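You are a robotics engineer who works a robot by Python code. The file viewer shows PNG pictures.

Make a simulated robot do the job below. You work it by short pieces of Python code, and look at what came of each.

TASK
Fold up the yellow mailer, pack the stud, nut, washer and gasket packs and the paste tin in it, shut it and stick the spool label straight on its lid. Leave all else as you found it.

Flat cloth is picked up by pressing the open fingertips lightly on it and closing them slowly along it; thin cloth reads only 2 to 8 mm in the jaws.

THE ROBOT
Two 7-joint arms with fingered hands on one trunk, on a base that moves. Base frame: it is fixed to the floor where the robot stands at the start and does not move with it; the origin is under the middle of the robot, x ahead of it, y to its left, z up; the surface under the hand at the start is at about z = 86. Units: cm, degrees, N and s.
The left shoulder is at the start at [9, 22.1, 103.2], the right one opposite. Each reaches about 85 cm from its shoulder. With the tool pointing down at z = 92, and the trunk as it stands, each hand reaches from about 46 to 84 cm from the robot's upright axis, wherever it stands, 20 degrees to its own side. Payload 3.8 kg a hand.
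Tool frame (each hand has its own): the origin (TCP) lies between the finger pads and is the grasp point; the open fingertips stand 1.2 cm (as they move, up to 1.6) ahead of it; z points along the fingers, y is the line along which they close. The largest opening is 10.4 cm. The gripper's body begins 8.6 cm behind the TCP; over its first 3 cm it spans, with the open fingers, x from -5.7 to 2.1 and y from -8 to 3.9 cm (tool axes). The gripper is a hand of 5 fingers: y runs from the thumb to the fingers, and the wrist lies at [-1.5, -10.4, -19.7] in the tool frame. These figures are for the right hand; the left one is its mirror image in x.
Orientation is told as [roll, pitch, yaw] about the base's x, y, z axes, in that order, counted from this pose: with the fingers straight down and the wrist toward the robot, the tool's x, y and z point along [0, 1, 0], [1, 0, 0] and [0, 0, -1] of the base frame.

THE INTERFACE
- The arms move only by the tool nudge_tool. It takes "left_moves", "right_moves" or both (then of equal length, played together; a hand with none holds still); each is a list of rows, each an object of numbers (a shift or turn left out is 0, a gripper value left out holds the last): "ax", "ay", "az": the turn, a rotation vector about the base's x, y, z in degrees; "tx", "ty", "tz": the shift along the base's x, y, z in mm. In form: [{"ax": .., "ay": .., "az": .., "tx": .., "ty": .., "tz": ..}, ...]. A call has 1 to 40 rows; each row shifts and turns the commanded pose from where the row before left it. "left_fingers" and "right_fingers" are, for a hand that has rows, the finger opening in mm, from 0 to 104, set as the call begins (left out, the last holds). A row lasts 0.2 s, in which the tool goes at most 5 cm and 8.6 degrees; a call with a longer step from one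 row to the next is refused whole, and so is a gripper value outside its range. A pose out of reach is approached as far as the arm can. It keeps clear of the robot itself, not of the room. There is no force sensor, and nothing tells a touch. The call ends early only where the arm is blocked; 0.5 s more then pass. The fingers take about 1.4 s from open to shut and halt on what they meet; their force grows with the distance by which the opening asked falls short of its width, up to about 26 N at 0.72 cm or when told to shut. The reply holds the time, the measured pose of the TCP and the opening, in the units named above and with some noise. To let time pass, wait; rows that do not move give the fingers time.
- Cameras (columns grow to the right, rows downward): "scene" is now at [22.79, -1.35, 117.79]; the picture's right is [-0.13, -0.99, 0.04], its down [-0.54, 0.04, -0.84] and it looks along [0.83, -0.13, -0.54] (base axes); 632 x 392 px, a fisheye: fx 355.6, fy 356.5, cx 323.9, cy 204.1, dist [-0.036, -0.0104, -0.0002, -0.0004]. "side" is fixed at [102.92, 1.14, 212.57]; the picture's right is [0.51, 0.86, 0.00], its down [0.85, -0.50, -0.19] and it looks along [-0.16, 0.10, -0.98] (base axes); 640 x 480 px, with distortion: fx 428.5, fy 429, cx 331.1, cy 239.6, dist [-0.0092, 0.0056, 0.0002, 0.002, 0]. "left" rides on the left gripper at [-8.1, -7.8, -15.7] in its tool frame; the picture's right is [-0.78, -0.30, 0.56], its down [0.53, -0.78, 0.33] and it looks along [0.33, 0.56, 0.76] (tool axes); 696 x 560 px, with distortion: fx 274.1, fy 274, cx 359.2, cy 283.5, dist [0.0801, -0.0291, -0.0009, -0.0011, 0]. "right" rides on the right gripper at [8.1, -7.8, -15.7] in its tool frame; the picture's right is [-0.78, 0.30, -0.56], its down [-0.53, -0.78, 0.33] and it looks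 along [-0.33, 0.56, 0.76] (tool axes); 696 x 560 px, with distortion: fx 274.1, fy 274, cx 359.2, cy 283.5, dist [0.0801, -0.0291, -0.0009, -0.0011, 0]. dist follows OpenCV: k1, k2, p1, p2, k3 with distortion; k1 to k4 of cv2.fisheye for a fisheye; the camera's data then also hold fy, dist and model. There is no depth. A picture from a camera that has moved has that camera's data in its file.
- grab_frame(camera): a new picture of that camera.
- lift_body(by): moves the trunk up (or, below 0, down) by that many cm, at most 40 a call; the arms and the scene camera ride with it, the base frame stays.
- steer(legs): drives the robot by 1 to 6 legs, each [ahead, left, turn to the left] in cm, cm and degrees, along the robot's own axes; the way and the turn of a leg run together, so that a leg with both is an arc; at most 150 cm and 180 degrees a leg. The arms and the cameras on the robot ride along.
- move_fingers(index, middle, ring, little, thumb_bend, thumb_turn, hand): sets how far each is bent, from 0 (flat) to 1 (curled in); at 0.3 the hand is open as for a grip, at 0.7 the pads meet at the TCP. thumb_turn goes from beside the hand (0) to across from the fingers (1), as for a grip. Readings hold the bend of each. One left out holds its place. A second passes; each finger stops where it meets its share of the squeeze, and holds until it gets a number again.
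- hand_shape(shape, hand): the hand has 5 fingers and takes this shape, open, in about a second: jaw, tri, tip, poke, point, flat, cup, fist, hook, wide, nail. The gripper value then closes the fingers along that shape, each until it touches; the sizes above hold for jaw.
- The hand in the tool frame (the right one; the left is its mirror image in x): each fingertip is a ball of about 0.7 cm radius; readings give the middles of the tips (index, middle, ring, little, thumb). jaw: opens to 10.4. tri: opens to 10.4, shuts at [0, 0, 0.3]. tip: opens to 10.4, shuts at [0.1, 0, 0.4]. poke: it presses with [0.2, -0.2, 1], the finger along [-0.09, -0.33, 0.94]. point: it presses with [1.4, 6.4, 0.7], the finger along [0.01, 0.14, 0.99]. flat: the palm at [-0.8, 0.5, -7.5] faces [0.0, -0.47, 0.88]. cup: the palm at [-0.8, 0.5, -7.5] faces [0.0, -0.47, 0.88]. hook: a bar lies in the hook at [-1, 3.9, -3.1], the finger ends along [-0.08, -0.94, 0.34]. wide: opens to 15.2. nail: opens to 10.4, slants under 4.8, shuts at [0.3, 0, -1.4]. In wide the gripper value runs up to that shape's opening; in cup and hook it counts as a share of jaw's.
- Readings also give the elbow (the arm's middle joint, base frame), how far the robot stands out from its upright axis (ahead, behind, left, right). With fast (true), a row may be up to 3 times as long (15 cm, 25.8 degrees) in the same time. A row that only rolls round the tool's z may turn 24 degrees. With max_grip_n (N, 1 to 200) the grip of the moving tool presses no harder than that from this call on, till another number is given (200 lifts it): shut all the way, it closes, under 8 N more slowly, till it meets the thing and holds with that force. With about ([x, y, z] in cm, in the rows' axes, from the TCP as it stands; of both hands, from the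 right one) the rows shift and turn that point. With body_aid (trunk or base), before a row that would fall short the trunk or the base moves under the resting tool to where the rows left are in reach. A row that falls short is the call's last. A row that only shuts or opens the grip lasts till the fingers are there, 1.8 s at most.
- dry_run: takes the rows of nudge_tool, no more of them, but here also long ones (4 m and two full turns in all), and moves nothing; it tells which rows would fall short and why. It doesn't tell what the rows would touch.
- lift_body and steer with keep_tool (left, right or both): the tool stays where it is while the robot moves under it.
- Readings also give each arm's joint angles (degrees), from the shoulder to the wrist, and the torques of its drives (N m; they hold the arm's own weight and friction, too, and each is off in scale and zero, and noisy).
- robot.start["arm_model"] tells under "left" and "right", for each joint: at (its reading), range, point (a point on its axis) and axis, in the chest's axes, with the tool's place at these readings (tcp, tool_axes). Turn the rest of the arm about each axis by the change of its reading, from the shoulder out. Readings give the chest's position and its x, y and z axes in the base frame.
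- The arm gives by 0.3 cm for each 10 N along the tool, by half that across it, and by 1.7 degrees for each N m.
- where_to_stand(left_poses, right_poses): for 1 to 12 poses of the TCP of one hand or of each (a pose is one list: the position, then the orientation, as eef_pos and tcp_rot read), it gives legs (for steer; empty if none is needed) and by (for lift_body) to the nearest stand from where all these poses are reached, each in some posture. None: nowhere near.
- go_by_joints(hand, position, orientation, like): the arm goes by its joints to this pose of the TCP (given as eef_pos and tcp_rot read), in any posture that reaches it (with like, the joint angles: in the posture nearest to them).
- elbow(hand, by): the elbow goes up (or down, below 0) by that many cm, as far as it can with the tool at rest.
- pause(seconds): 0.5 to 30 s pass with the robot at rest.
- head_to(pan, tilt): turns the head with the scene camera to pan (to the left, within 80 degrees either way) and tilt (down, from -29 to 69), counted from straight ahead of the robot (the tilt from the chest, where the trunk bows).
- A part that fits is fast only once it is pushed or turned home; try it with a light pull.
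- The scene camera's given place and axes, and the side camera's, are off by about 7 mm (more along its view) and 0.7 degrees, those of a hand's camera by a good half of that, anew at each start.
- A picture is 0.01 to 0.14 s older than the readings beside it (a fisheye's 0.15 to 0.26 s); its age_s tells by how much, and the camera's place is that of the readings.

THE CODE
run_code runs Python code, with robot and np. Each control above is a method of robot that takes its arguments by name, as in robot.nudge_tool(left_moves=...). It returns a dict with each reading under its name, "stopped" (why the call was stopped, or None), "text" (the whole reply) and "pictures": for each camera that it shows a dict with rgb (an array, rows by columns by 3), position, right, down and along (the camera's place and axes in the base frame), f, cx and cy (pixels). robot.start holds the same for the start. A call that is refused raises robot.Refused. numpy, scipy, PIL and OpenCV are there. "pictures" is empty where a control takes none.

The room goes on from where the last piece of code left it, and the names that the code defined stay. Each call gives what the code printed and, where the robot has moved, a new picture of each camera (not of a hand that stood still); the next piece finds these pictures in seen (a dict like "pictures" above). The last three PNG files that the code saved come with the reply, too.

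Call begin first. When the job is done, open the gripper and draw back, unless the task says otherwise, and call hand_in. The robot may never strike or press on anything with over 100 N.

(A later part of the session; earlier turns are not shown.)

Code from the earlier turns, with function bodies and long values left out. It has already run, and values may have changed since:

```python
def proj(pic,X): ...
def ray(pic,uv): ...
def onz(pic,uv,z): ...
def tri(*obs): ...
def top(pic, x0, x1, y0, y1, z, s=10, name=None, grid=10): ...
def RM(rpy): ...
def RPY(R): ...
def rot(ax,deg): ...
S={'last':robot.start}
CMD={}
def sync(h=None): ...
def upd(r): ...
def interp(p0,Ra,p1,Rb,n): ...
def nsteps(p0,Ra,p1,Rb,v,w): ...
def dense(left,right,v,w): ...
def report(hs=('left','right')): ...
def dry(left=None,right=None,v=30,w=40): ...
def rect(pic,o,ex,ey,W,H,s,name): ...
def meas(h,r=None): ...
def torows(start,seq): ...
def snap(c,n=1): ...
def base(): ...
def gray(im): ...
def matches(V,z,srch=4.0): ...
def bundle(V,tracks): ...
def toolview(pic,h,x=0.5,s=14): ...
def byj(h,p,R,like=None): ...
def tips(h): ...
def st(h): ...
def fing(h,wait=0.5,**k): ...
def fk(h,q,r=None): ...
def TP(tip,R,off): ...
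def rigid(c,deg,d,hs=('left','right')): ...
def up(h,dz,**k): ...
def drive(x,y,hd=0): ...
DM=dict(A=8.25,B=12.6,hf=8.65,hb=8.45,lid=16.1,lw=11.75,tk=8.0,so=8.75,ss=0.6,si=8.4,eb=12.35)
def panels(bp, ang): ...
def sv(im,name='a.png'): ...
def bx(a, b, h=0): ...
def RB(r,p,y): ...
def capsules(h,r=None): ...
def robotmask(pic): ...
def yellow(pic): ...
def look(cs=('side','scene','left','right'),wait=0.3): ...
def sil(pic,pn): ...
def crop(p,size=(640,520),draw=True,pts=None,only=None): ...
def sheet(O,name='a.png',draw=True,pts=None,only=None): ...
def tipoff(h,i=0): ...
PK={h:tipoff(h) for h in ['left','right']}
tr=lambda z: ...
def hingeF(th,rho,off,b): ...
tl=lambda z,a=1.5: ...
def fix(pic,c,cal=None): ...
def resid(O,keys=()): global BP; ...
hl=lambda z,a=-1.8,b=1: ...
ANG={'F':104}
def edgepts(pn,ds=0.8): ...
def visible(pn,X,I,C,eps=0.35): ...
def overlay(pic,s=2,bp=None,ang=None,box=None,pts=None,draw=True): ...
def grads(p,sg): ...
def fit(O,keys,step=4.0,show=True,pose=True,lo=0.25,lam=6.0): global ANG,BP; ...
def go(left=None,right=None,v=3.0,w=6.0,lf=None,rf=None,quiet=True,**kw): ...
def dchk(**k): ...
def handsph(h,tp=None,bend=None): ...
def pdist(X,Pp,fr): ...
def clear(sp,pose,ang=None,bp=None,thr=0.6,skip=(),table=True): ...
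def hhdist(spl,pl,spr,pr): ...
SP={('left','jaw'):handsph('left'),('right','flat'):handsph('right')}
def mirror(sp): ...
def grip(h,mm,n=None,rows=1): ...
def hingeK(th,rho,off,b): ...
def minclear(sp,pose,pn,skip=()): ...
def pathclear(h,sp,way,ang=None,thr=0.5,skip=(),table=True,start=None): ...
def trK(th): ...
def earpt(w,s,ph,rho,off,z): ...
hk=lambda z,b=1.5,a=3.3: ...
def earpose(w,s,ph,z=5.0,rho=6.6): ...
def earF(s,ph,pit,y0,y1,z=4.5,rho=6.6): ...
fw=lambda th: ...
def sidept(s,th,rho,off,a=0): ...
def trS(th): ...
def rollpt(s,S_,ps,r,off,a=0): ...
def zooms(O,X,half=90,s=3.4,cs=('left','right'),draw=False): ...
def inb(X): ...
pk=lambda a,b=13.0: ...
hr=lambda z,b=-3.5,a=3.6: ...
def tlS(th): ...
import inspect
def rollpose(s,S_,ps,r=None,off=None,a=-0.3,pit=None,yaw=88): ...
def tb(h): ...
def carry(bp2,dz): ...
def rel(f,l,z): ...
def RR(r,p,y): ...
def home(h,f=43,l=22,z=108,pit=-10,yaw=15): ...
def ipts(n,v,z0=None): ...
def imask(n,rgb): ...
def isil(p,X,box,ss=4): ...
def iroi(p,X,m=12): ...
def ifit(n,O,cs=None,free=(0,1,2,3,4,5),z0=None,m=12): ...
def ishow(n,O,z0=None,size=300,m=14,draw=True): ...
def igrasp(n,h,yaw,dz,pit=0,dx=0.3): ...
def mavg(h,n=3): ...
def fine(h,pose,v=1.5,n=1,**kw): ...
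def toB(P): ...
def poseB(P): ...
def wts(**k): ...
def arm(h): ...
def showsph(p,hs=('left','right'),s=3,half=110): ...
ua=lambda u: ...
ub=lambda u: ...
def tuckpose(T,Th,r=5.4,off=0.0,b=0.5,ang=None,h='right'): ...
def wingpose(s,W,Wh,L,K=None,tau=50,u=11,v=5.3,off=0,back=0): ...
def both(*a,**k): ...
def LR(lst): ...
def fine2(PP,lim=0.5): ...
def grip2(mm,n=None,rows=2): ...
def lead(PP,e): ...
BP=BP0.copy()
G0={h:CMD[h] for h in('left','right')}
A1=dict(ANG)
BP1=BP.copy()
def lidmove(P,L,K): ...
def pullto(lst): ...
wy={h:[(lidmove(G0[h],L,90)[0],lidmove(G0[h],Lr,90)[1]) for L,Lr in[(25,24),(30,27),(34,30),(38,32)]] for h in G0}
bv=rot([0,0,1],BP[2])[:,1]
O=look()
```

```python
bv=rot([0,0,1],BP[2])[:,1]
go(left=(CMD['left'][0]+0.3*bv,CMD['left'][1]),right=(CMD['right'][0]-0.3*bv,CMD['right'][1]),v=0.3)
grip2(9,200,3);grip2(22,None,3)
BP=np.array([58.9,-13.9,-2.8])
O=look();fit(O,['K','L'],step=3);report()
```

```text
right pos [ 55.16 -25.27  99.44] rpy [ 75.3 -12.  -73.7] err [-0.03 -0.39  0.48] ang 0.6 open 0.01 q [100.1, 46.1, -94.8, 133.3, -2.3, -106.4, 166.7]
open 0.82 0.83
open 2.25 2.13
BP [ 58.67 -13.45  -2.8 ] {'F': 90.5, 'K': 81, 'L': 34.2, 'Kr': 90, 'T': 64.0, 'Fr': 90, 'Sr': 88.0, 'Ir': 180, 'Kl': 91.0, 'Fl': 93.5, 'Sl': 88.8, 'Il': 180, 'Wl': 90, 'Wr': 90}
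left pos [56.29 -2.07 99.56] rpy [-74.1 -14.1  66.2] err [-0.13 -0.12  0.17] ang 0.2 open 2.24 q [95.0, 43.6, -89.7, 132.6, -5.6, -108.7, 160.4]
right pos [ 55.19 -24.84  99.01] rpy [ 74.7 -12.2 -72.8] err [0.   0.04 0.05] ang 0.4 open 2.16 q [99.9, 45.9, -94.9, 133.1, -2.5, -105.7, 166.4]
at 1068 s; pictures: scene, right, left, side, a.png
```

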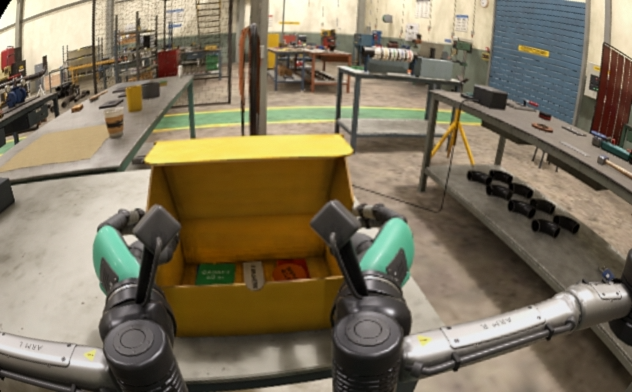

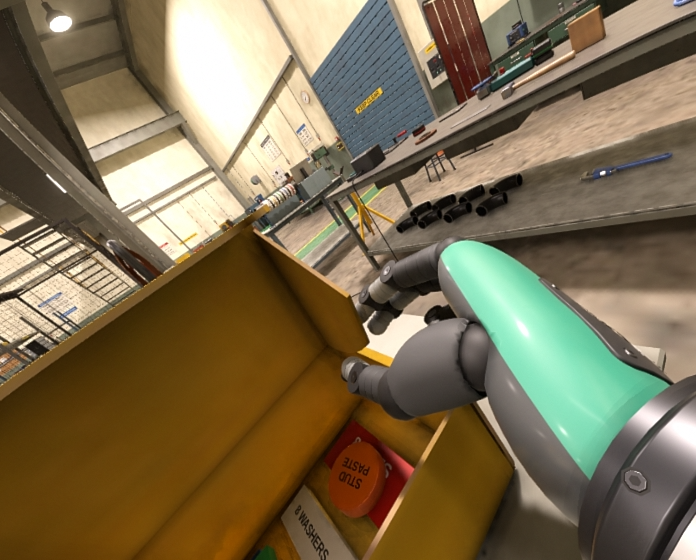

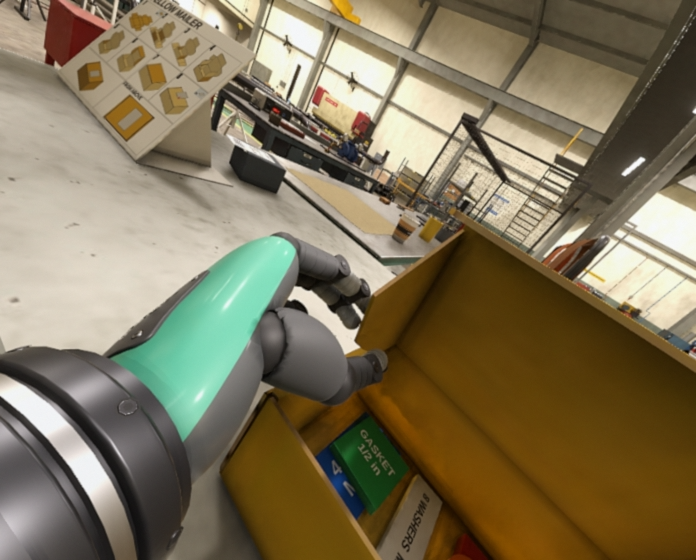

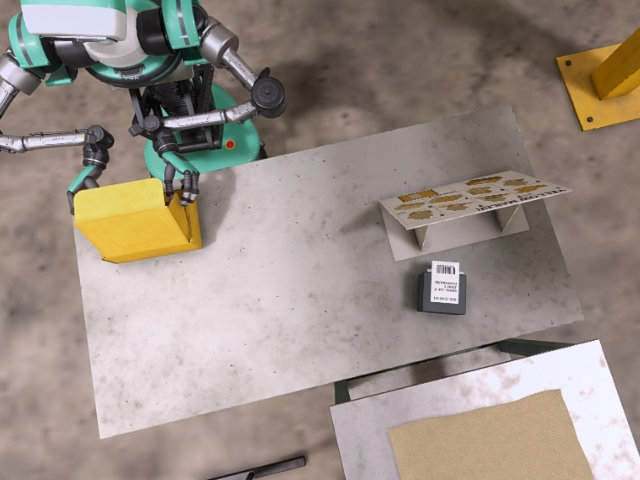

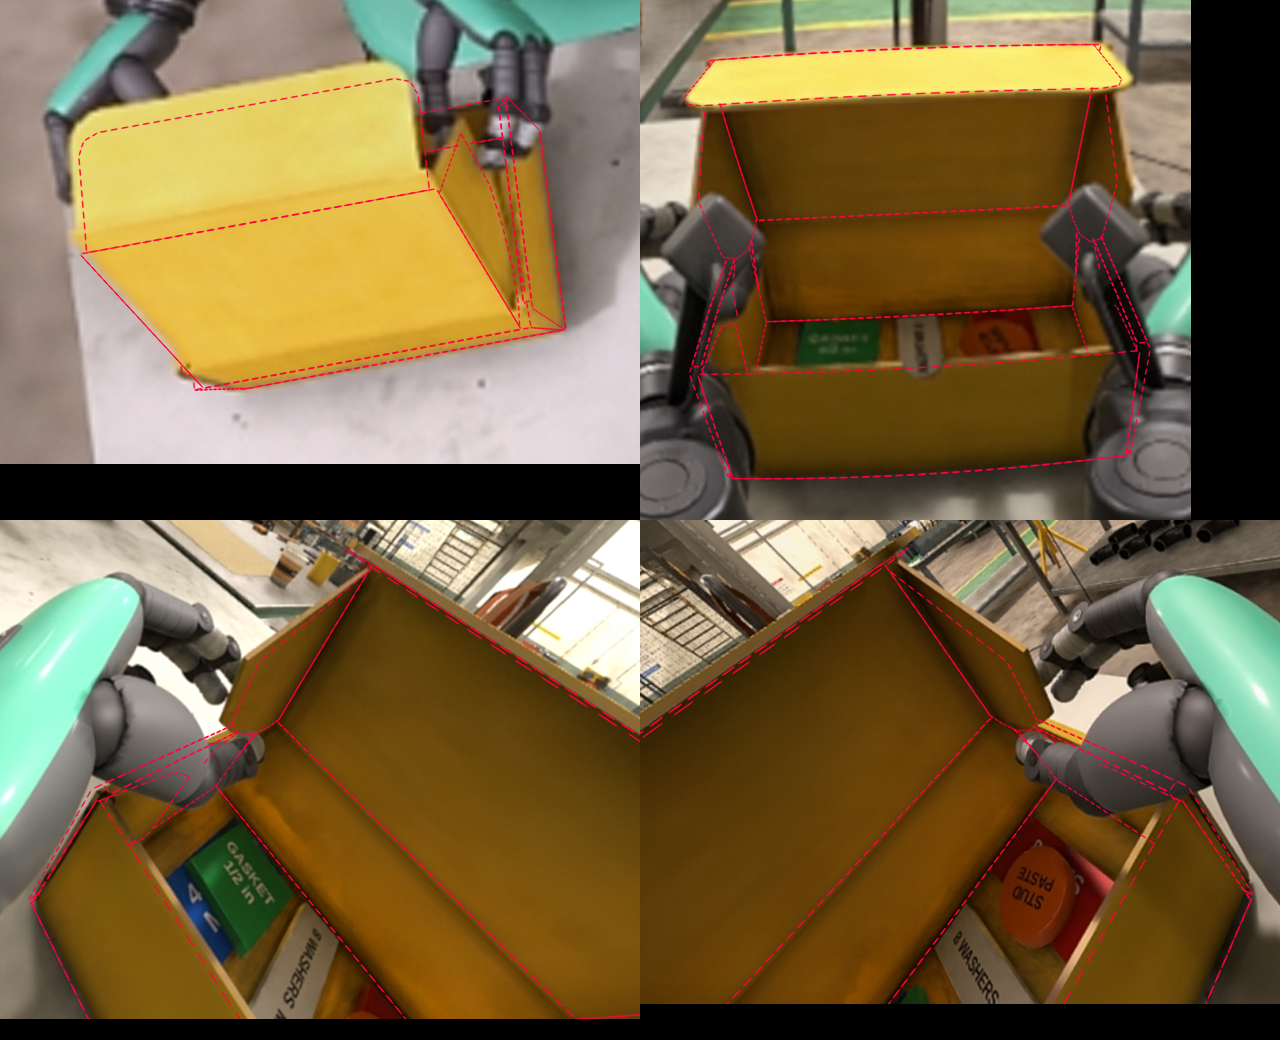

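```python
ANG.update(K=89,L=26,T=66,Wl=86,Wr=86)
wy={}
for h,s in(('left',1),('right',-1)):
    p,R=CMD[h];w1=(p+rot([0,0,1],BP[2])@np.array([-6,0,1.0]),R)
    w2=(bx(-12,s*18,17),RB(-s*50,-20,s*35));w3=(bx(-6,s*27,20),RB(0,-35,-s*45))
    wy[h]=[w1,w2,w3];print(h,pathclear(h,handsph(h),wy[h],thr=1.5))
print(dry(**wy));print([hhdist(handsph('left'),a,handsph('right'),b) for a,b in zip(wy['left'],wy['right'])])
```

```text
left {(0, 'Wl:idx'): -0.4, (0, 'Wl:mid'): 0.3}
right {(0, 'Wr:idx'): -0.2, (0, 'Wr:mid'): 0.8}
left hand would fall short: row 2, 3, 4 (row 2: joint 4, 6 at its end (1 is at the shoulder); short by 7.7 cm and 35.0 degrees; another posture of the arm reaches the last pose; with body_aid the robot looks for a place from which the rows are in reach)
right hand would fall short: row 2, 3, 4 (row 2: joint 4, 6 at its end (1 is at the shoulder); short by 7.8 cm and 38.0 degrees; another posture of the arm reaches the last pose; with body_aid the robot looks for a place from which the rows are in reach)
left fingertips at the last pose, as now bent (base frame): [[55.5, -5.0, 107.0], [57.1, -4.2, 107.0], [56.3, 1.5, 110.4], [57.1, 2.3, 110.9], [55.0, -1.8, 104.9]]
right fingertips at the last pose, as now bent (base frame): [[38.1, -52.3, 106.8], [38.9, -53.8, 106.9], [34.5, -57.6, 110.3], [34.5, -58.8, 110.8], [35.6, -54.3, 104.8]]
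[7.6, 27.9, 48.1]
at 1068 s; pictures: scene, side
```

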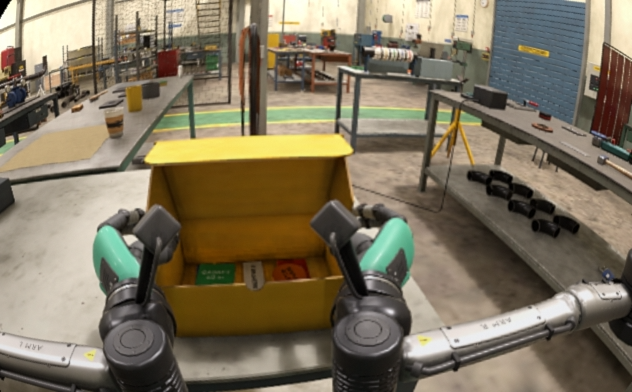

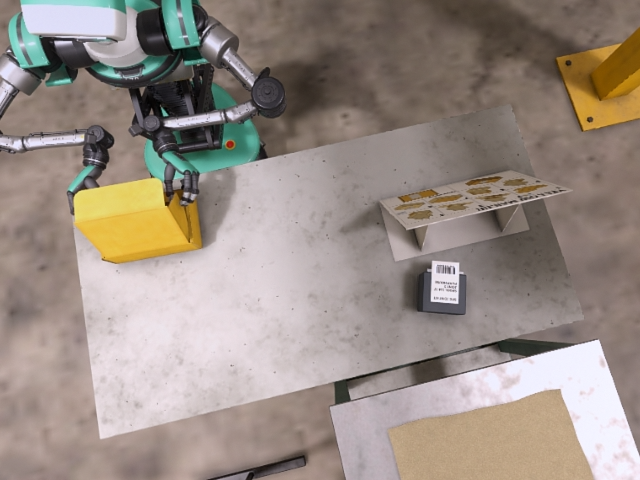

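```python
Qb=rot([0,0,1],BP[2])
w={h:[(CMD[h][0]+Qb@np.array([-0.5,s*0.4,0]),CMD[h][1]),(CMD[h][0]+Qb@np.array([-3,s*0.5,0.3]),CMD[h][1])] for h,s in(('left',1),('right',-1))}
dchk(**w);go(**w,v=1)
b=base();drive(b[0]-12*np.cos(np.radians(b[2])),b[1]-12*np.sin(np.radians(b[2])),b[2])
wy={}
for h,s in(('left',1),('right',-1)):
    p,R=CMD[h]
    wy[h]=[(rel(54,s*20,104),RR(-s*45,-5,s*35)),(rel(58,s*26,106),RR(-s*15,-20,-s*10)),(rel(60,s*28,106),RR(0,-33,-s*42))];print(h,pathclear(h,handsph(h),wy[h],thr=2))
print(dry(**wy))
```

```text
base [-12.47  -8.77  -3.8 ] [56.2, 39.0, 46.0, 46.8]
left {}
right {}
every row is in reach
left fingertips at the last pose, as now bent (base frame): [[51.6, -2.2, 106.6], [53.1, -1.4, 106.6], [52.1, 4.1, 110.2], [52.9, 4.9, 110.7], [50.9, 1.0, 104.6]]
right fingertips at the last pose, as now bent (base frame): [[32.5, -51.0, 106.6], [33.2, -52.7, 106.7], [28.7, -56.1, 110.2], [28.7, -57.3, 110.7], [29.8, -53.0, 104.7]]
at 1071 s; pictures: scene, right, left, side
```

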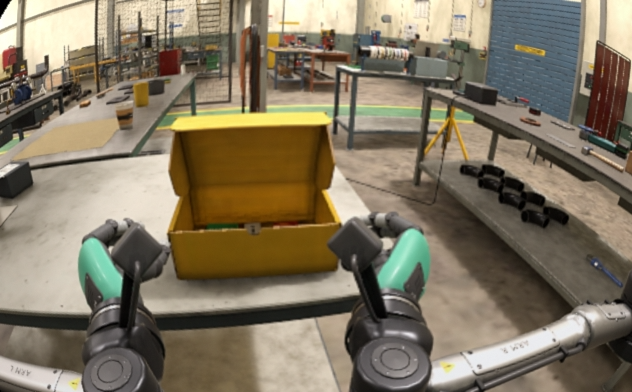

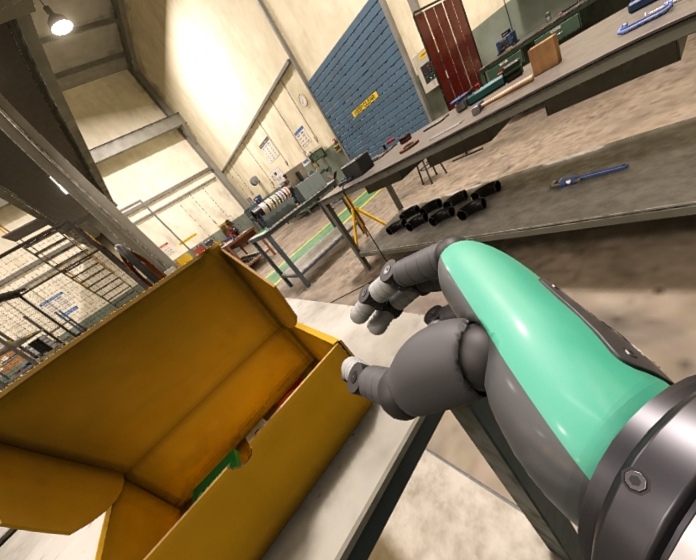

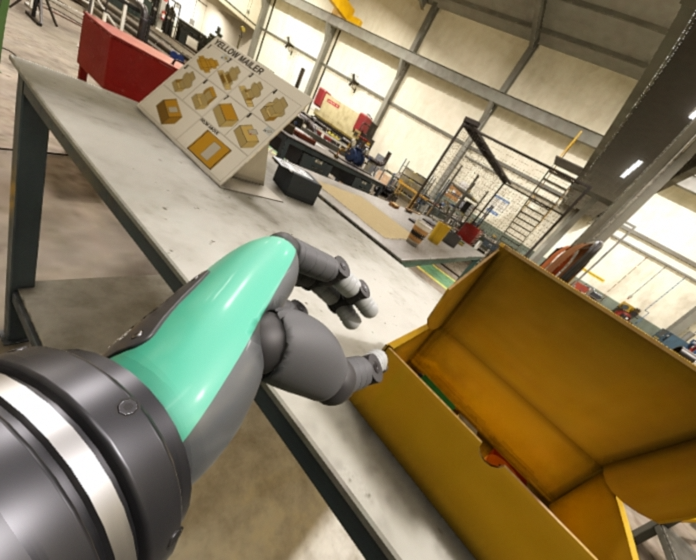

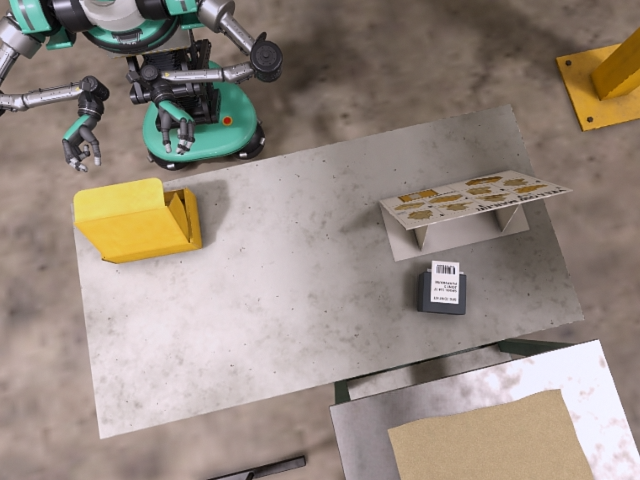

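```python
go(**wy,v=3.5,w=7)
drive(2,-10.5,-2.8)
src=inspect.getsource(panels).replace("D=DM;","D={k:v+0.05*ang.get('d'+k,0) for k,v in DM.items()};").replace("[(-11.3,0),(-11.3,6.6),(-10.9,7.6),(-9.9,8),(9.9,8),(10.9,7.6),(11.3,6.6),(11.3,0)]","[(-D['tw'],0),(-D['tw'],D['tk']-1.4),(-D['tw']+.4,D['tk']-.4),(-D['tw']+1.4,D['tk']),(D['tw']-1.4,D['tk']),(D['tw']-.4,D['tk']-.4),(D['tw'],D['tk']-1.4),(D['tw'],0)]")
DM['tw']=11.3;exec(src)
BP=np.array([58.7,-13.6,-2.8])
O=look();resid(O,['L','T']);fit(O,['K','L',('K','L',1.4),'T','Wl','Wr'],step=3,show=False);fit(O,['K','L','T','F','Wl','Wr','dtk','dlid','dlw','dtw','dhb','dhf'],step=2)
```

```text
base [  1.89 -10.4   -2.7 ] [64.0, 35.0, 56.6, 56.6]
BP [ 58.85 -13.75  -2.35] {'F': 90.5, 'K': 89, 'L': 25.0, 'Kr': 90, 'T': 66.0, 'Fr': 90, 'Sr': 88.0, 'Ir': 180, 'Kl': 91.0, 'Fl': 93.5, 'Sl': 88.8, 'Il': 180, 'Wl': 86, 'Wr': 86}
BP [ 58.4  -13.9   -2.69] {'F': 90.5, 'K': 89, 'L': 25.0, 'Kr': 90, 'T': 66.0, 'Fr': 90, 'Sr': 88.0, 'Ir': 180, 'Kl': 91.0, 'Fl': 93.5, 'Sl': 88.8, 'Il': 180, 'Wl': 86, 'Wr': 86}
BP [ 58.91 -13.75  -2.46] {'F': 90.5, 'K': 92.0, 'L': 21.2, 'Kr': 90, 'T': 66.4, 'Fr': 90, 'Sr': 88.0, 'Ir': 180, 'Kl': 91.0, 'Fl': 93.5, 'Sl': 88.8, 'Il': 180, 'Wl': 86.8, 'Wr': 85.6}
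BP [ 58.91 -13.75  -2.61] {'F': 92.8, 'K': 92.0, 'L': 21.2, 'Kr': 90, 'T': 66.9, 'Fr': 90, 'Sr': 88.0, 'Ir': 180, 'Kl': 91.0, 'Fl': 93.5, 'Sl': 88.8, 'Il': 180, 'Wl': 88.2, 'Wr': 87.1, 'dtk': 3.0, 'dlid': 2.0, 'dlw': 3.0, 'dtw': 2, 'dhf': 1.2}
at 1079 s; pictures: scene, right, left, side, a.png
```

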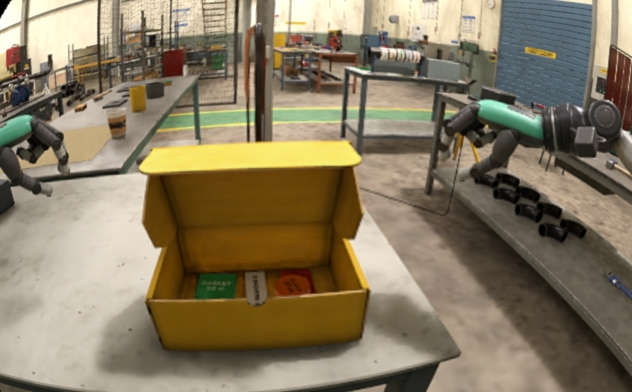

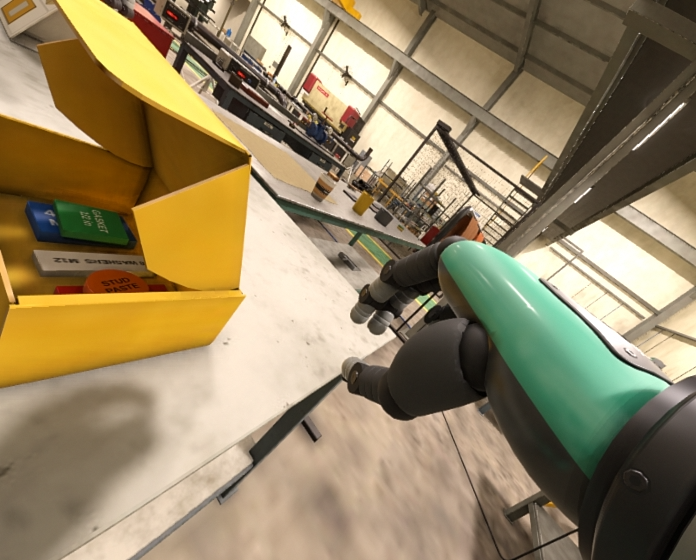

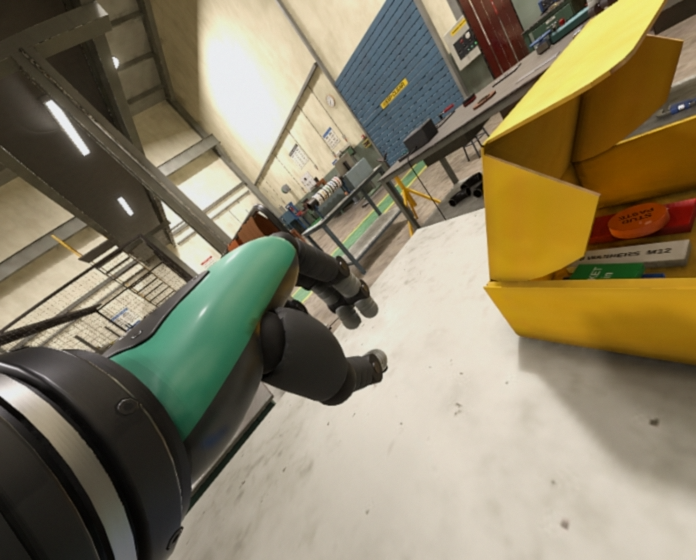

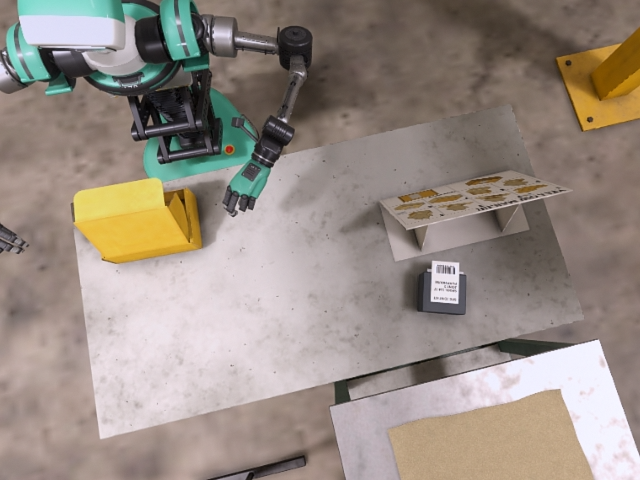

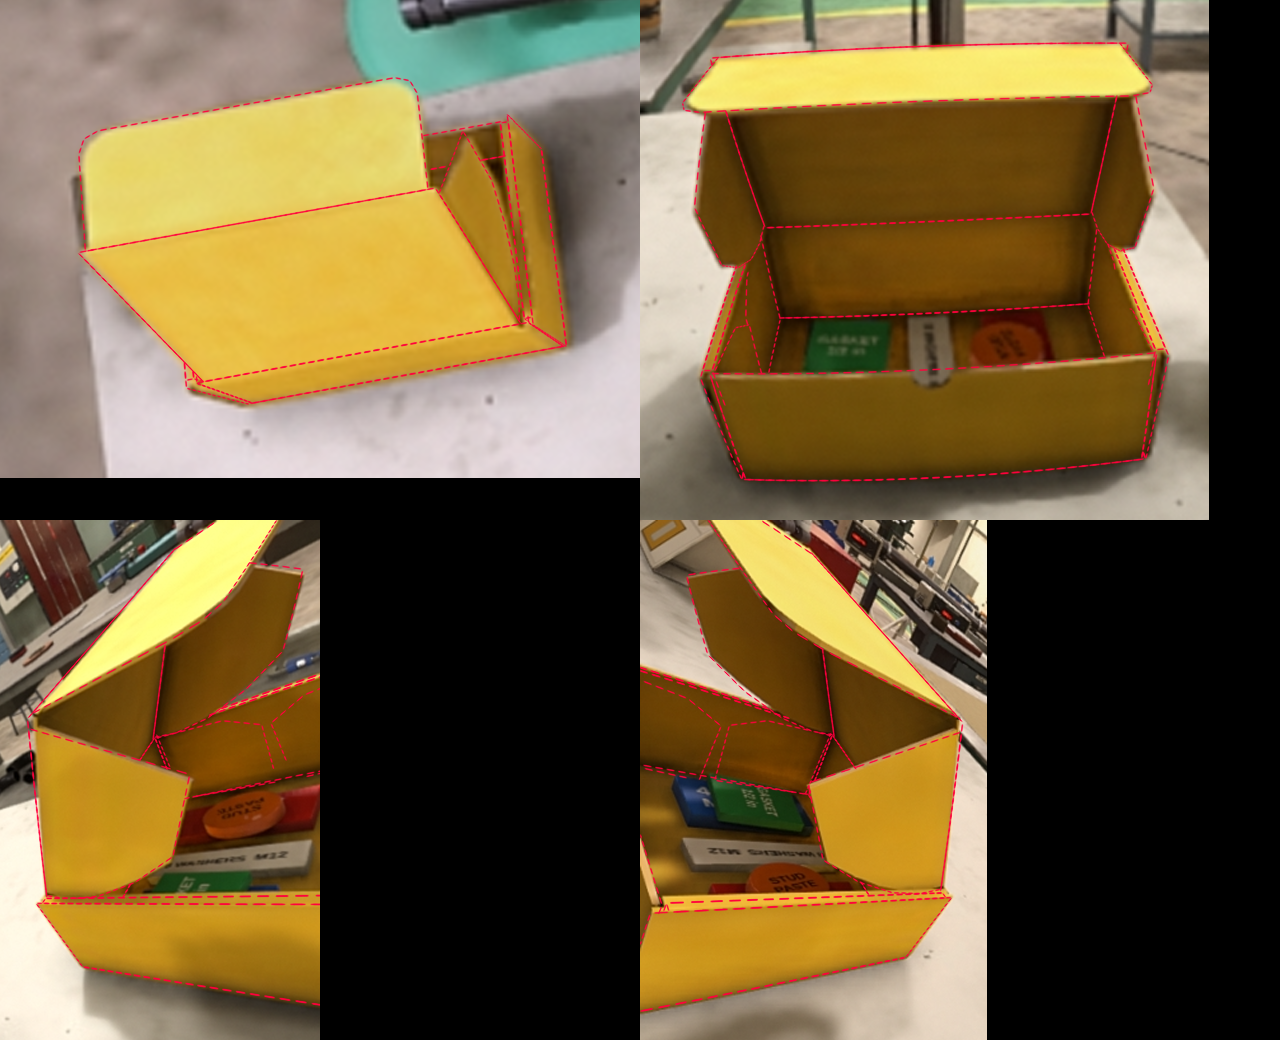

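```python
for k in ('tk','lid','lw','tw','hf'): DM[k]=round(DM[k]+0.05*ANG.pop('d'+k,0),2)
ANG.pop('dhb',None);print(DM)
for h in('left','right'):
    upd(robot.hand_shape(shape='poke',hand=h));upd(robot.pause(seconds=1));SP[h,'poke']=handsph(h);PK[h]=np.array(S['last'][h+'_fingertips'][0]);print(h,S['last'][h+'_bend'],S['last'][h+'_fingertips'])
def lidang(el,T=None,K=91): return dict(ANG,K=K,L=180-el-K,**({} if T is None else {'T':T}))
def lidpose(el,off=0.85,u=13.3,b=4.5,pit=None,yaw=-62,roll=None):
    o,hh,d,n=panels(BP,lidang(el))['L'][1]
    roll=np.interp(el,[0,67],[0,22]) if roll is None else roll
    R=rot(hh,-roll)@RB(0,-8 if pit is None else pit,yaw)
    return TP(o+hh*b+d*u-n*off,R,PK['left'])
def tkpose(el,T,off=0.85,r=6.0,b=-4.0,yaw=25):
    o,hh,d,n=panels(BP,lidang(el,T))['T'][1];dep=T-el
    return TP(o+hh*b+d*r-n*off,RB(0,np.interp(dep,[15,80],[-22,-52]),yaw),PK['right'])
def tucktip(an):
    o,hh,d,n=panels(BP,an)['T'][1];return inb(o+d*DM['tk']).round(2)
for el in (67,55,45,32,15,0):
    P=lidpose(el);print(el,np.round(RPY(P[1])),clear(SP['left','poke'],P,lidang(el,67 if el>=45 else 105),thr=1.5))
for el,T in ((45,67),(45,90),(45,108),(38,110),(32,111),(28,111)):
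    P=tkpose(el,T);print(el,T,tucktip(lidang(el,T)),clear(SP['right','poke'],P,lidang(el,T),thr=1.5),hhdist(SP['left','poke'],lidpose(el),SP['right','poke'],P))
```

```text
{'A': 8.25, 'B': 12.7, 'hf': 8.71, 'hb': 8.45, 'lid': 16.2, 'lw': 11.9, 'tk': 8.15, 'so': 8.8, 'ss': 0.6, 'si': 8.5, 'eb': 12.45, 'ear': 7.9, 'tw': 11.4}
left [0.71, 0.93, 0.95, 0.96, 1.0, 1.0] [[-0.16, 0.01, 0.28], [0.9, -0.35, -4.75], [2.48, -0.66, -5.47], [3.67, -0.9, -6.15], [-0.7, -0.31, -4.14]]
right [0.71, 0.93, 0.95, 0.96, 1.0, 1.0] [[0.27, 0.18, 0.28], [-0.88, -0.27, -4.73], [-2.42, -0.76, -5.5], [-3.66, -0.91, -6.2], [0.58, -0.33, -4.11]]
67 [ 20. -18. -69.] {'L:idx': 0.1, 'L:mid': 1.0, 'L:thumb': -0.7, 'T:idx': 0.7, 'T:mid': 1.0, 'T:thumb': -0.9}
55 [ 17. -16. -68.] {'L:idx': 0.1, 'L:thumb': -0.7, 'T:idx': 1.4, 'T:thumb': -0.5}
45 [ 13. -15. -67.] {'L:idx': 0.0, 'L:thumb': -0.1, 'T:thumb': 0.0}
32 [ 10. -13. -66.] {'L:idx': 0.1, 'L:thumb': 0.7, 'T:thumb': 0.8}
15 [  4. -10. -65.] {'L:idx': 0.0}
0 [ -0.  -8. -65.] {'L:idx': 0.0}
45 67 [-10.91   0.    16.85] {'T:idx': 0.1} 6.4
45 90 [-9.12  0.   14.14] {'T:idx': 0.0} 7.0
45 108 [-7.05  0.   12.64] {'T:idx': 0.1, 'T:ring': 1.5} 6.9
38 110 [-7.18  0.   10.67] {'T:idx': 0.1, 'T:mid': 1.4, 'T:ring': 1.1} 7.2
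32 111 [-7.19  0.    9.03] {'T:idx': 0.1, 'T:mid': 1.1, 'T:ring': 0.8, 'T:lit': 1.2} 7.4
28 111 [-7.19  0.    7.96] {'F:idx': 0.7, 'L:lit': 1.5, 'T:idx': 0.1, 'T:mid': 0.9, 'T:ring': 0.6, 'T:lit': 0.9} 7.4
at 1084 s; pictures: scene, right, left, side
```

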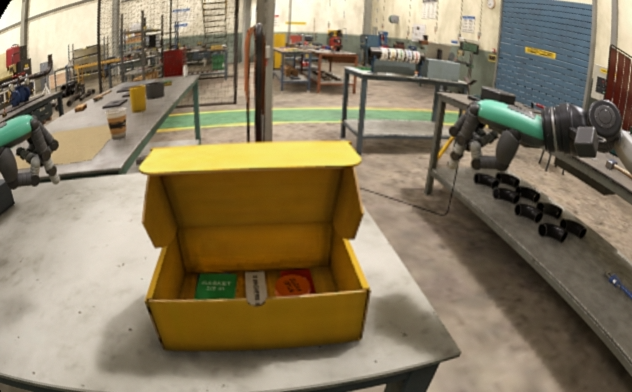

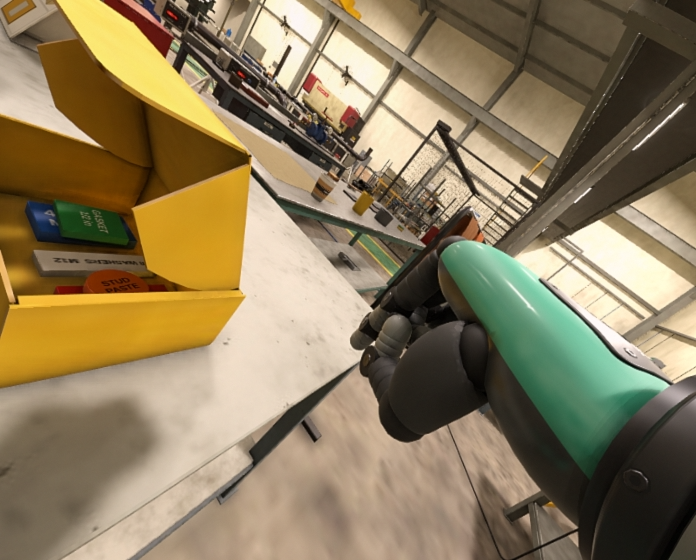

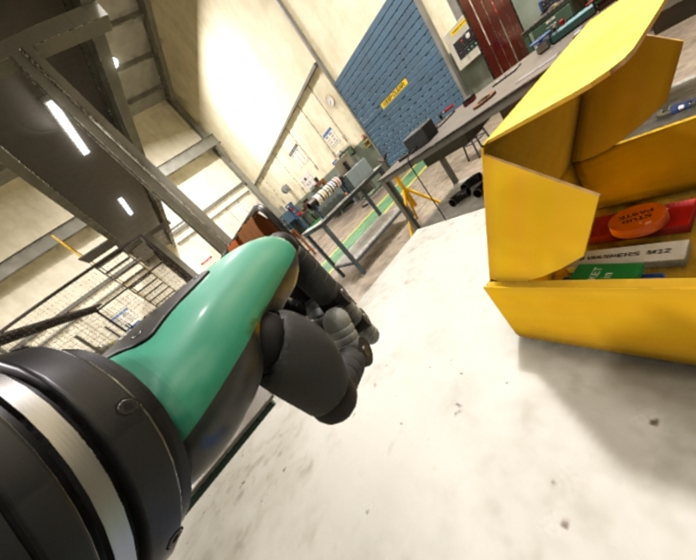

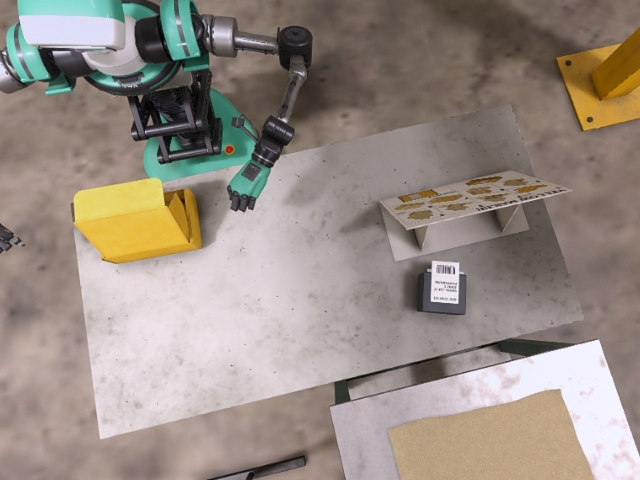

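```python
def lidpose(el,off=0.85,u=14.0,b=4.5,pit=None,yaw=-68,roll=None,K=91):
    o,hh,d,n=panels(BP,lidang(el,K=K))['L'][1]
    roll=np.interp(el,[0,30,67],[0,4,12]) if roll is None else roll
    R=rot(hh,roll)@RB(0,-5 if pit is None else pit,yaw)
    return TP(o+hh*b+d*u-n*off,R,PK['left'])
def tkpose(el,T,off=0.85,r=6.0,b=-4.0,yaw=22,K=91):
    o,hh,d,n=panels(BP,lidang(el,T,K))['T'][1];dep=T-el
    return TP(o+hh*b+d*r-n*off,RB(0,np.interp(dep,[15,80],[-25,-57]),yaw),PK['right'])
for el in (67,55,45,32,15,0):
    P=lidpose(el);print(el,np.round(RPY(P[1])),clear(SP['left','poke'],P,lidang(el,67 if el>=45 else 105),thr=1.5))
for el,T in ((45,67),(45,108),(32,111),(28,111)):
    P=tkpose(el,T);print(el,T,clear(SP['right','poke'],P,lidang(el,T),thr=1.5),hhdist(SP['left','poke'],lidpose(el),SP['right','poke'],P))
wl=[(bx(4,16,30),RB(0,-10,-60)),lidpose(67,off=3,u=18),lidpose(67,off=2.5)]
print(pathclear('left',SP['left','poke'],wl,thr=1.2))
print(dry(left=wl+[lidpose(e) for e in(67,55,45,32,15,0)]))
wr=[(bx(-14,-14,27),RB(0,-25,30)),tkpose(45,67,off=3)]
print(dry(right=wr+[tkpose(*t) for t in((45,67),(45,90),(45,108),(38,110),(32,111),(28,111))]+[tkpose(28,111,off=4)]))
```

```text
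67 [-11.  -0. -70.] {'L:idx': 0.1, 'L:thumb': 0.4, 'T:idx': 1.4, 'T:thumb': 0.4}
55 [ -9.  -1. -70.] {'L:idx': 0.1, 'L:thumb': 0.8, 'T:thumb': 0.8}
45 [ -7.  -2. -70.] {'L:idx': 0.0, 'L:thumb': 1.1, 'T:thumb': 1.1}
32 [ -4.  -3. -70.] {'L:idx': 0.1, 'L:thumb': 1.5, 'T:thumb': 1.5}
15 [ -2.  -4. -70.] {'L:idx': 0.1}
0 [  0.  -5. -71.] {'F:idx': 1.2, 'L:idx': 0.0}
45 67 {'T:idx': 0.1} 7.7
45 108 {'T:idx': 0.1} 7.7
32 111 {'T:idx': 0.1, 'T:mid': 1.5, 'T:ring': 1.3} 7.6
28 111 {'F:idx': 0.7, 'T:idx': 0.1, 'T:mid': 1.3, 'T:ring': 1.0} 7.5
{}
every row is in reach
left fingertips at the last pose, as now bent (base frame): [[48.0, -24.4, 95.2], [49.1, -23.7, 100.2], [50.7, -23.2, 101.0], [51.9, -22.9, 101.6], [47.5, -23.9, 99.6]]
right hand would fall short: row 4, 5, 6, 7, 8, 9 (row 4: joint 4 at its end (1 is at the shoulder); short by 0.8 cm and 4.0 degrees; the last pose is in reach with the trunk moved by 10.0 cm; with body_aid the robot looks for a place from which the rows are in reach)
right fingertips at the last pose, as now bent (base frame): [[40.4, -30.9, 96.5], [36.0, -32.1, 98.9], [35.2, -33.7, 98.9], [34.6, -34.9, 99.2], [36.5, -30.6, 98.6]]
at 1084 s; pictures: scene, side
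```

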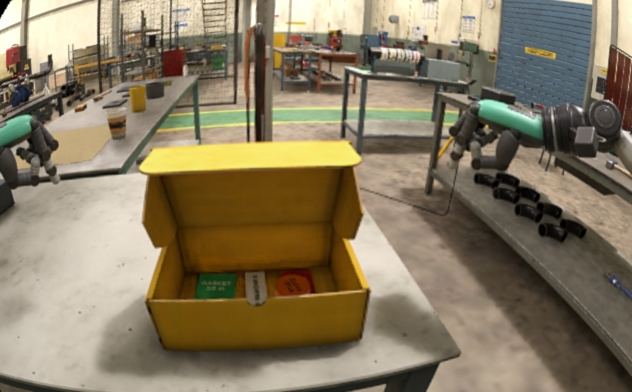

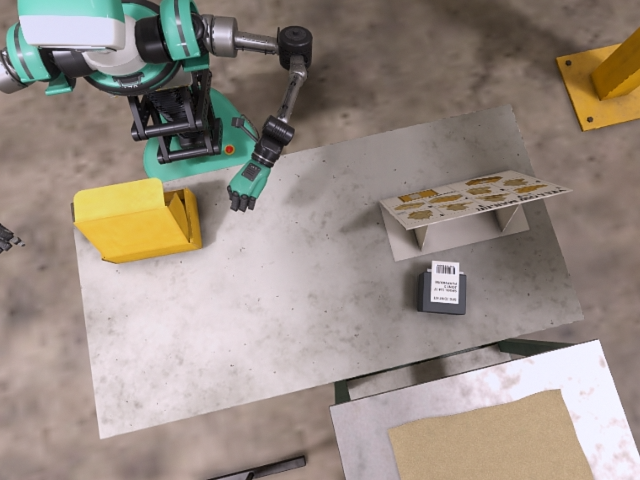

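```python
drive(0,-19,-2.7)
upd(robot.head_to(pan=8,tilt=20))
O=look();resid(O,[])
tkpose.__defaults__=(0.85,6.0,-3.5,10,91)
wl=[(bx(0,18,30),RB(0,-10,-60)),lidpose(67,off=3,u=18),lidpose(67,off=2.5)]
print(pathclear('left',SP['left','poke'],wl,thr=1.2))
print(dry(left=wl+[lidpose(e) for e in(67,55,45,32,15,0)]).split('\n')[0])
wr=[(bx(-15,-18,27),RB(0,-25,25)),tkpose(45,67,off=3)]
print(dry(right=wr+[tkpose(*t) for t in((45,67),(45,90),(45,108),(38,110),(32,111),(28,111))]+[tkpose(28,111,off=4)]).split('\n')[0])
for el,T in ((45,67),(45,108),(32,111),(28,111)):
    P=tkpose(el,T);print(el,T,clear(SP['right','poke'],P,lidang(el,T),thr=1.5),hhdist(SP['left','poke'],lidpose(el),SP['right','poke'],P))
```

```text
base [  0.33 -19.03  -2.6 ] [64.1, 35.0, 56.8, 56.3]
BP [ 58.91 -13.79  -2.16] {'F': 92.8, 'K': 92.0, 'L': 21.2, 'Kr': 90, 'T': 66.9, 'Fr': 90, 'Sr': 88.0, 'Ir': 180, 'Kl': 91.0, 'Fl': 93.5, 'Sl': 88.8, 'Il': 180, 'Wl': 88.2, 'Wr': 87.1}
BP [ 59.06 -13.67  -2.69] {'F': 92.8, 'K': 92.0, 'L': 21.2, 'Kr': 90, 'T': 66.9, 'Fr': 90, 'Sr': 88.0, 'Ir': 180, 'Kl': 91.0, 'Fl': 93.5, 'Sl': 88.8, 'Il': 180, 'Wl': 88.2, 'Wr': 87.1}
{}
every row is in reach
every row is in reach
45 67 {'T:idx': 0.0} 7.4
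45 108 {'T:idx': 0.1} 7.3
32 111 {'T:idx': 0.1} 7.1
28 111 {'F:idx': 0.7, 'T:idx': 0.0} 6.9
at 1087 s; pictures: scene, right, left, side
```

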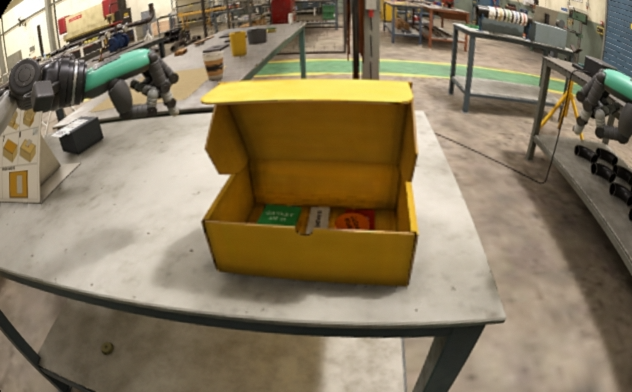

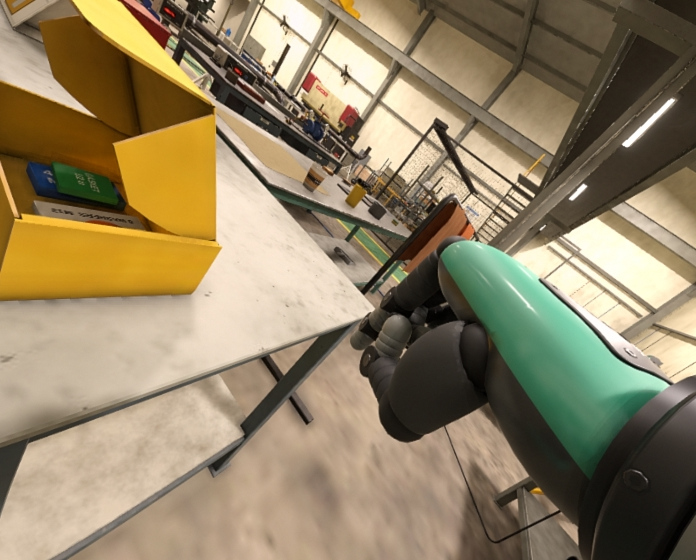

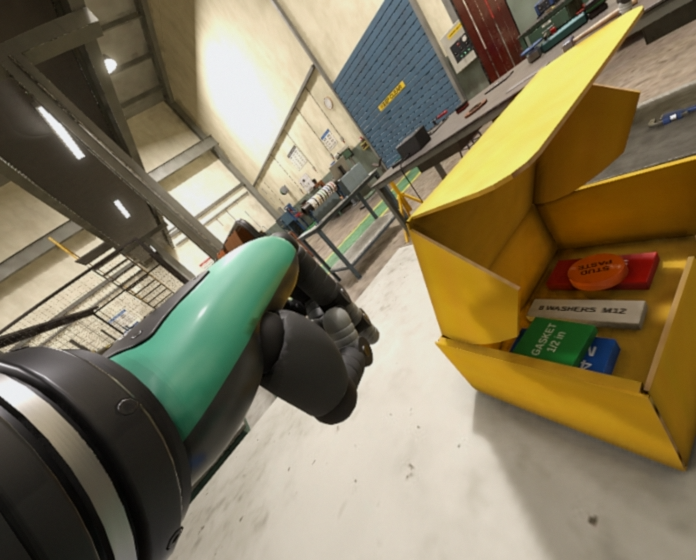

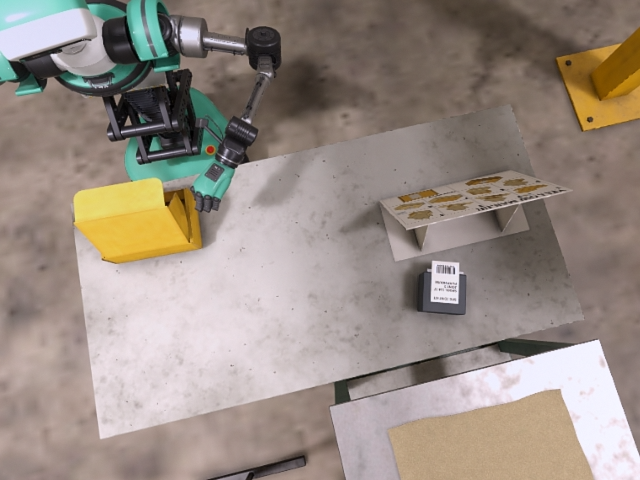

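```python
go(left=wl,v=3,w=6)
go(left=[lidpose(e) for e in(67,62,56,50,45)],v=0.8,w=3)
ANG.update(K=91,L=42)
O=look();fit(O,['K','L','T','Wl','Wr'],step=3);report(['left'])
```

```text
BP [ 59.07 -13.79  -2.39] {'F': 92.8, 'K': 93.6, 'L': 40.1, 'Kr': 90, 'T': 66.5, 'Fr': 90, 'Sr': 88.0, 'Ir': 180, 'Kl': 91.0, 'Fl': 93.5, 'Sl': 88.8, 'Il': 180, 'Wl': 92.0, 'Wr': 91.2}
left pos [ 57.95  -9.51 105.48] rpy [ -6.9  -2.1 -69.6] err [-0.1  -0.35  0.22] ang 0.3 open 0.0 q [107.7, 39.5, -60.7, 77.3, 108.4, -88.1, -21.7]
at 1094 s; pictures: scene, left, side, a.png
```

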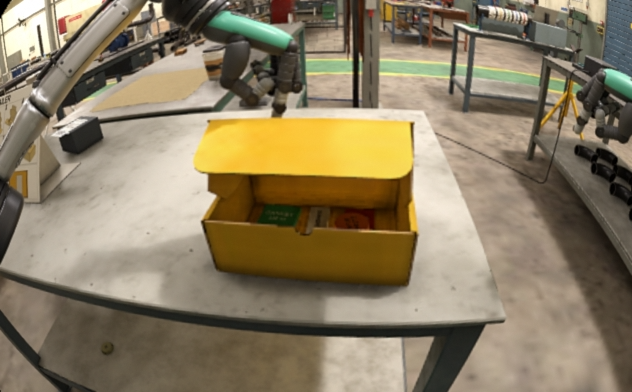

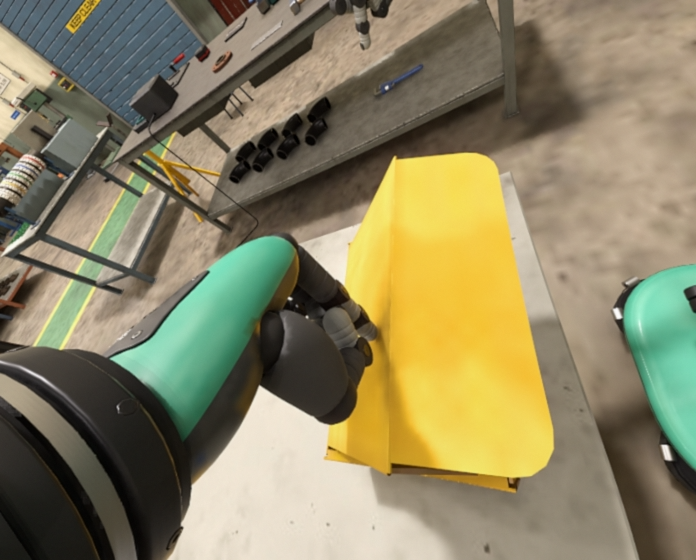

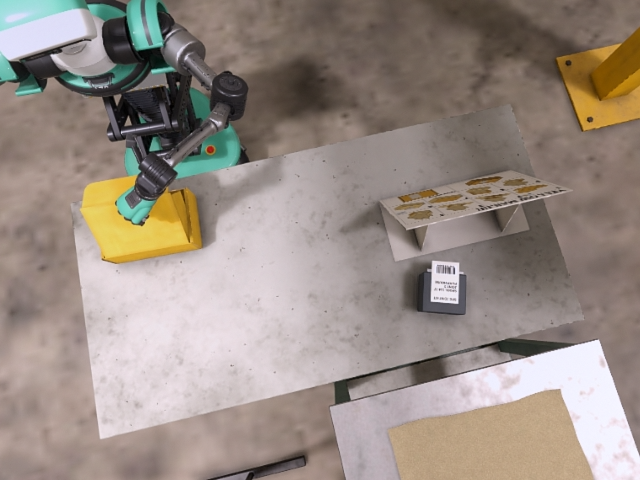

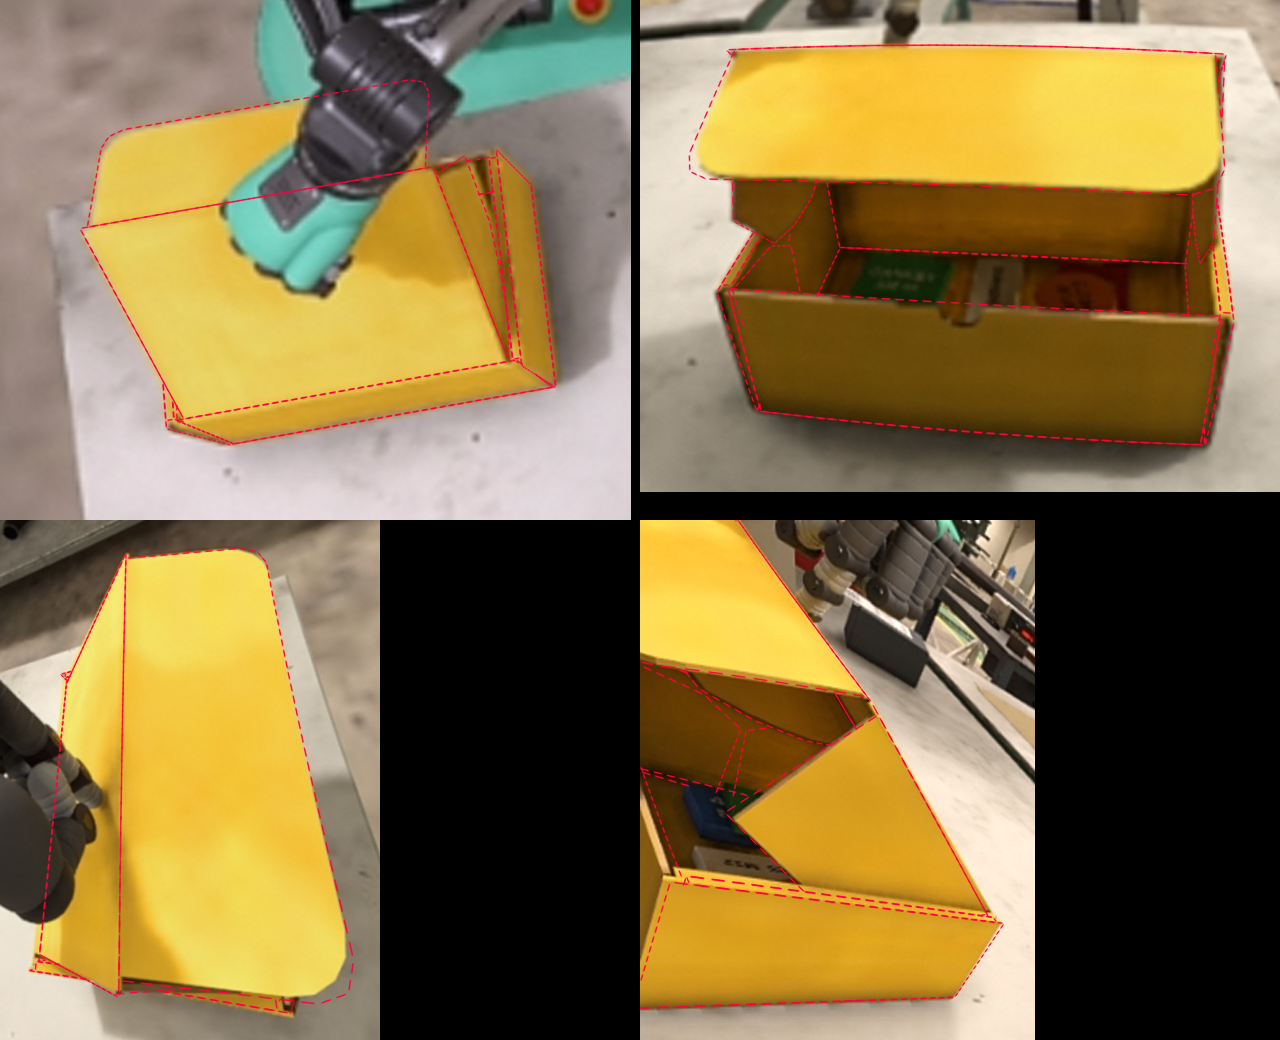

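```python
wr=[(bx(-15,-18,27),RB(0,-25,25)),tkpose(46,67,off=3.5,K=93)]
print(pathclear('right',SP['right','poke'],wr,thr=1.5));dchk(right=wr);go(right=wr,v=3,w=6)
wr=[tkpose(46,T,K=93,off=o_) for T,o_ in((67,0.9),(75,0.8),(83,0.7),(91,0.6),(98,0.5),(104,0.5))];dchk(right=wr)
go(right=wr,v=0.7,w=3)
ANG.update(T=102)
O=look();fit(O,['K','L','T','F'],step=3);report();print(tucktip(ANG))
```

```text
{}
BP [ 59.19 -13.79  -2.05] {'F': 88.2, 'K': 93.2, 'L': 43.5, 'Kr': 90, 'T': 104.6, 'Fr': 90, 'Sr': 88.0, 'Ir': 180, 'Kl': 91.0, 'Fl': 93.5, 'Sl': 88.8, 'Il': 180, 'Wl': 92.0, 'Wr': 91.2}
left pos [ 57.85  -9.32 105.49] rpy [ -6.8  -2.  -69.7] err [-0.21 -0.16  0.23] ang 0.3 open 0.0 q [107.3, 39.6, -60.8, 77.4, 108.4, -88.0, -21.8]
right pos [ 51.34 -17.56 101.29] rpy [  0.3 -46.3   7.6] err [-0.26 -0.25 -0.09] ang 0.3 open 0.0 q [113.8, 30.2, -93.2, 132.8, 13.6, -91.0, 94.7]
[-7.93  0.   12.38]
at 1101 s; pictures: scene, right, side, a.png
```

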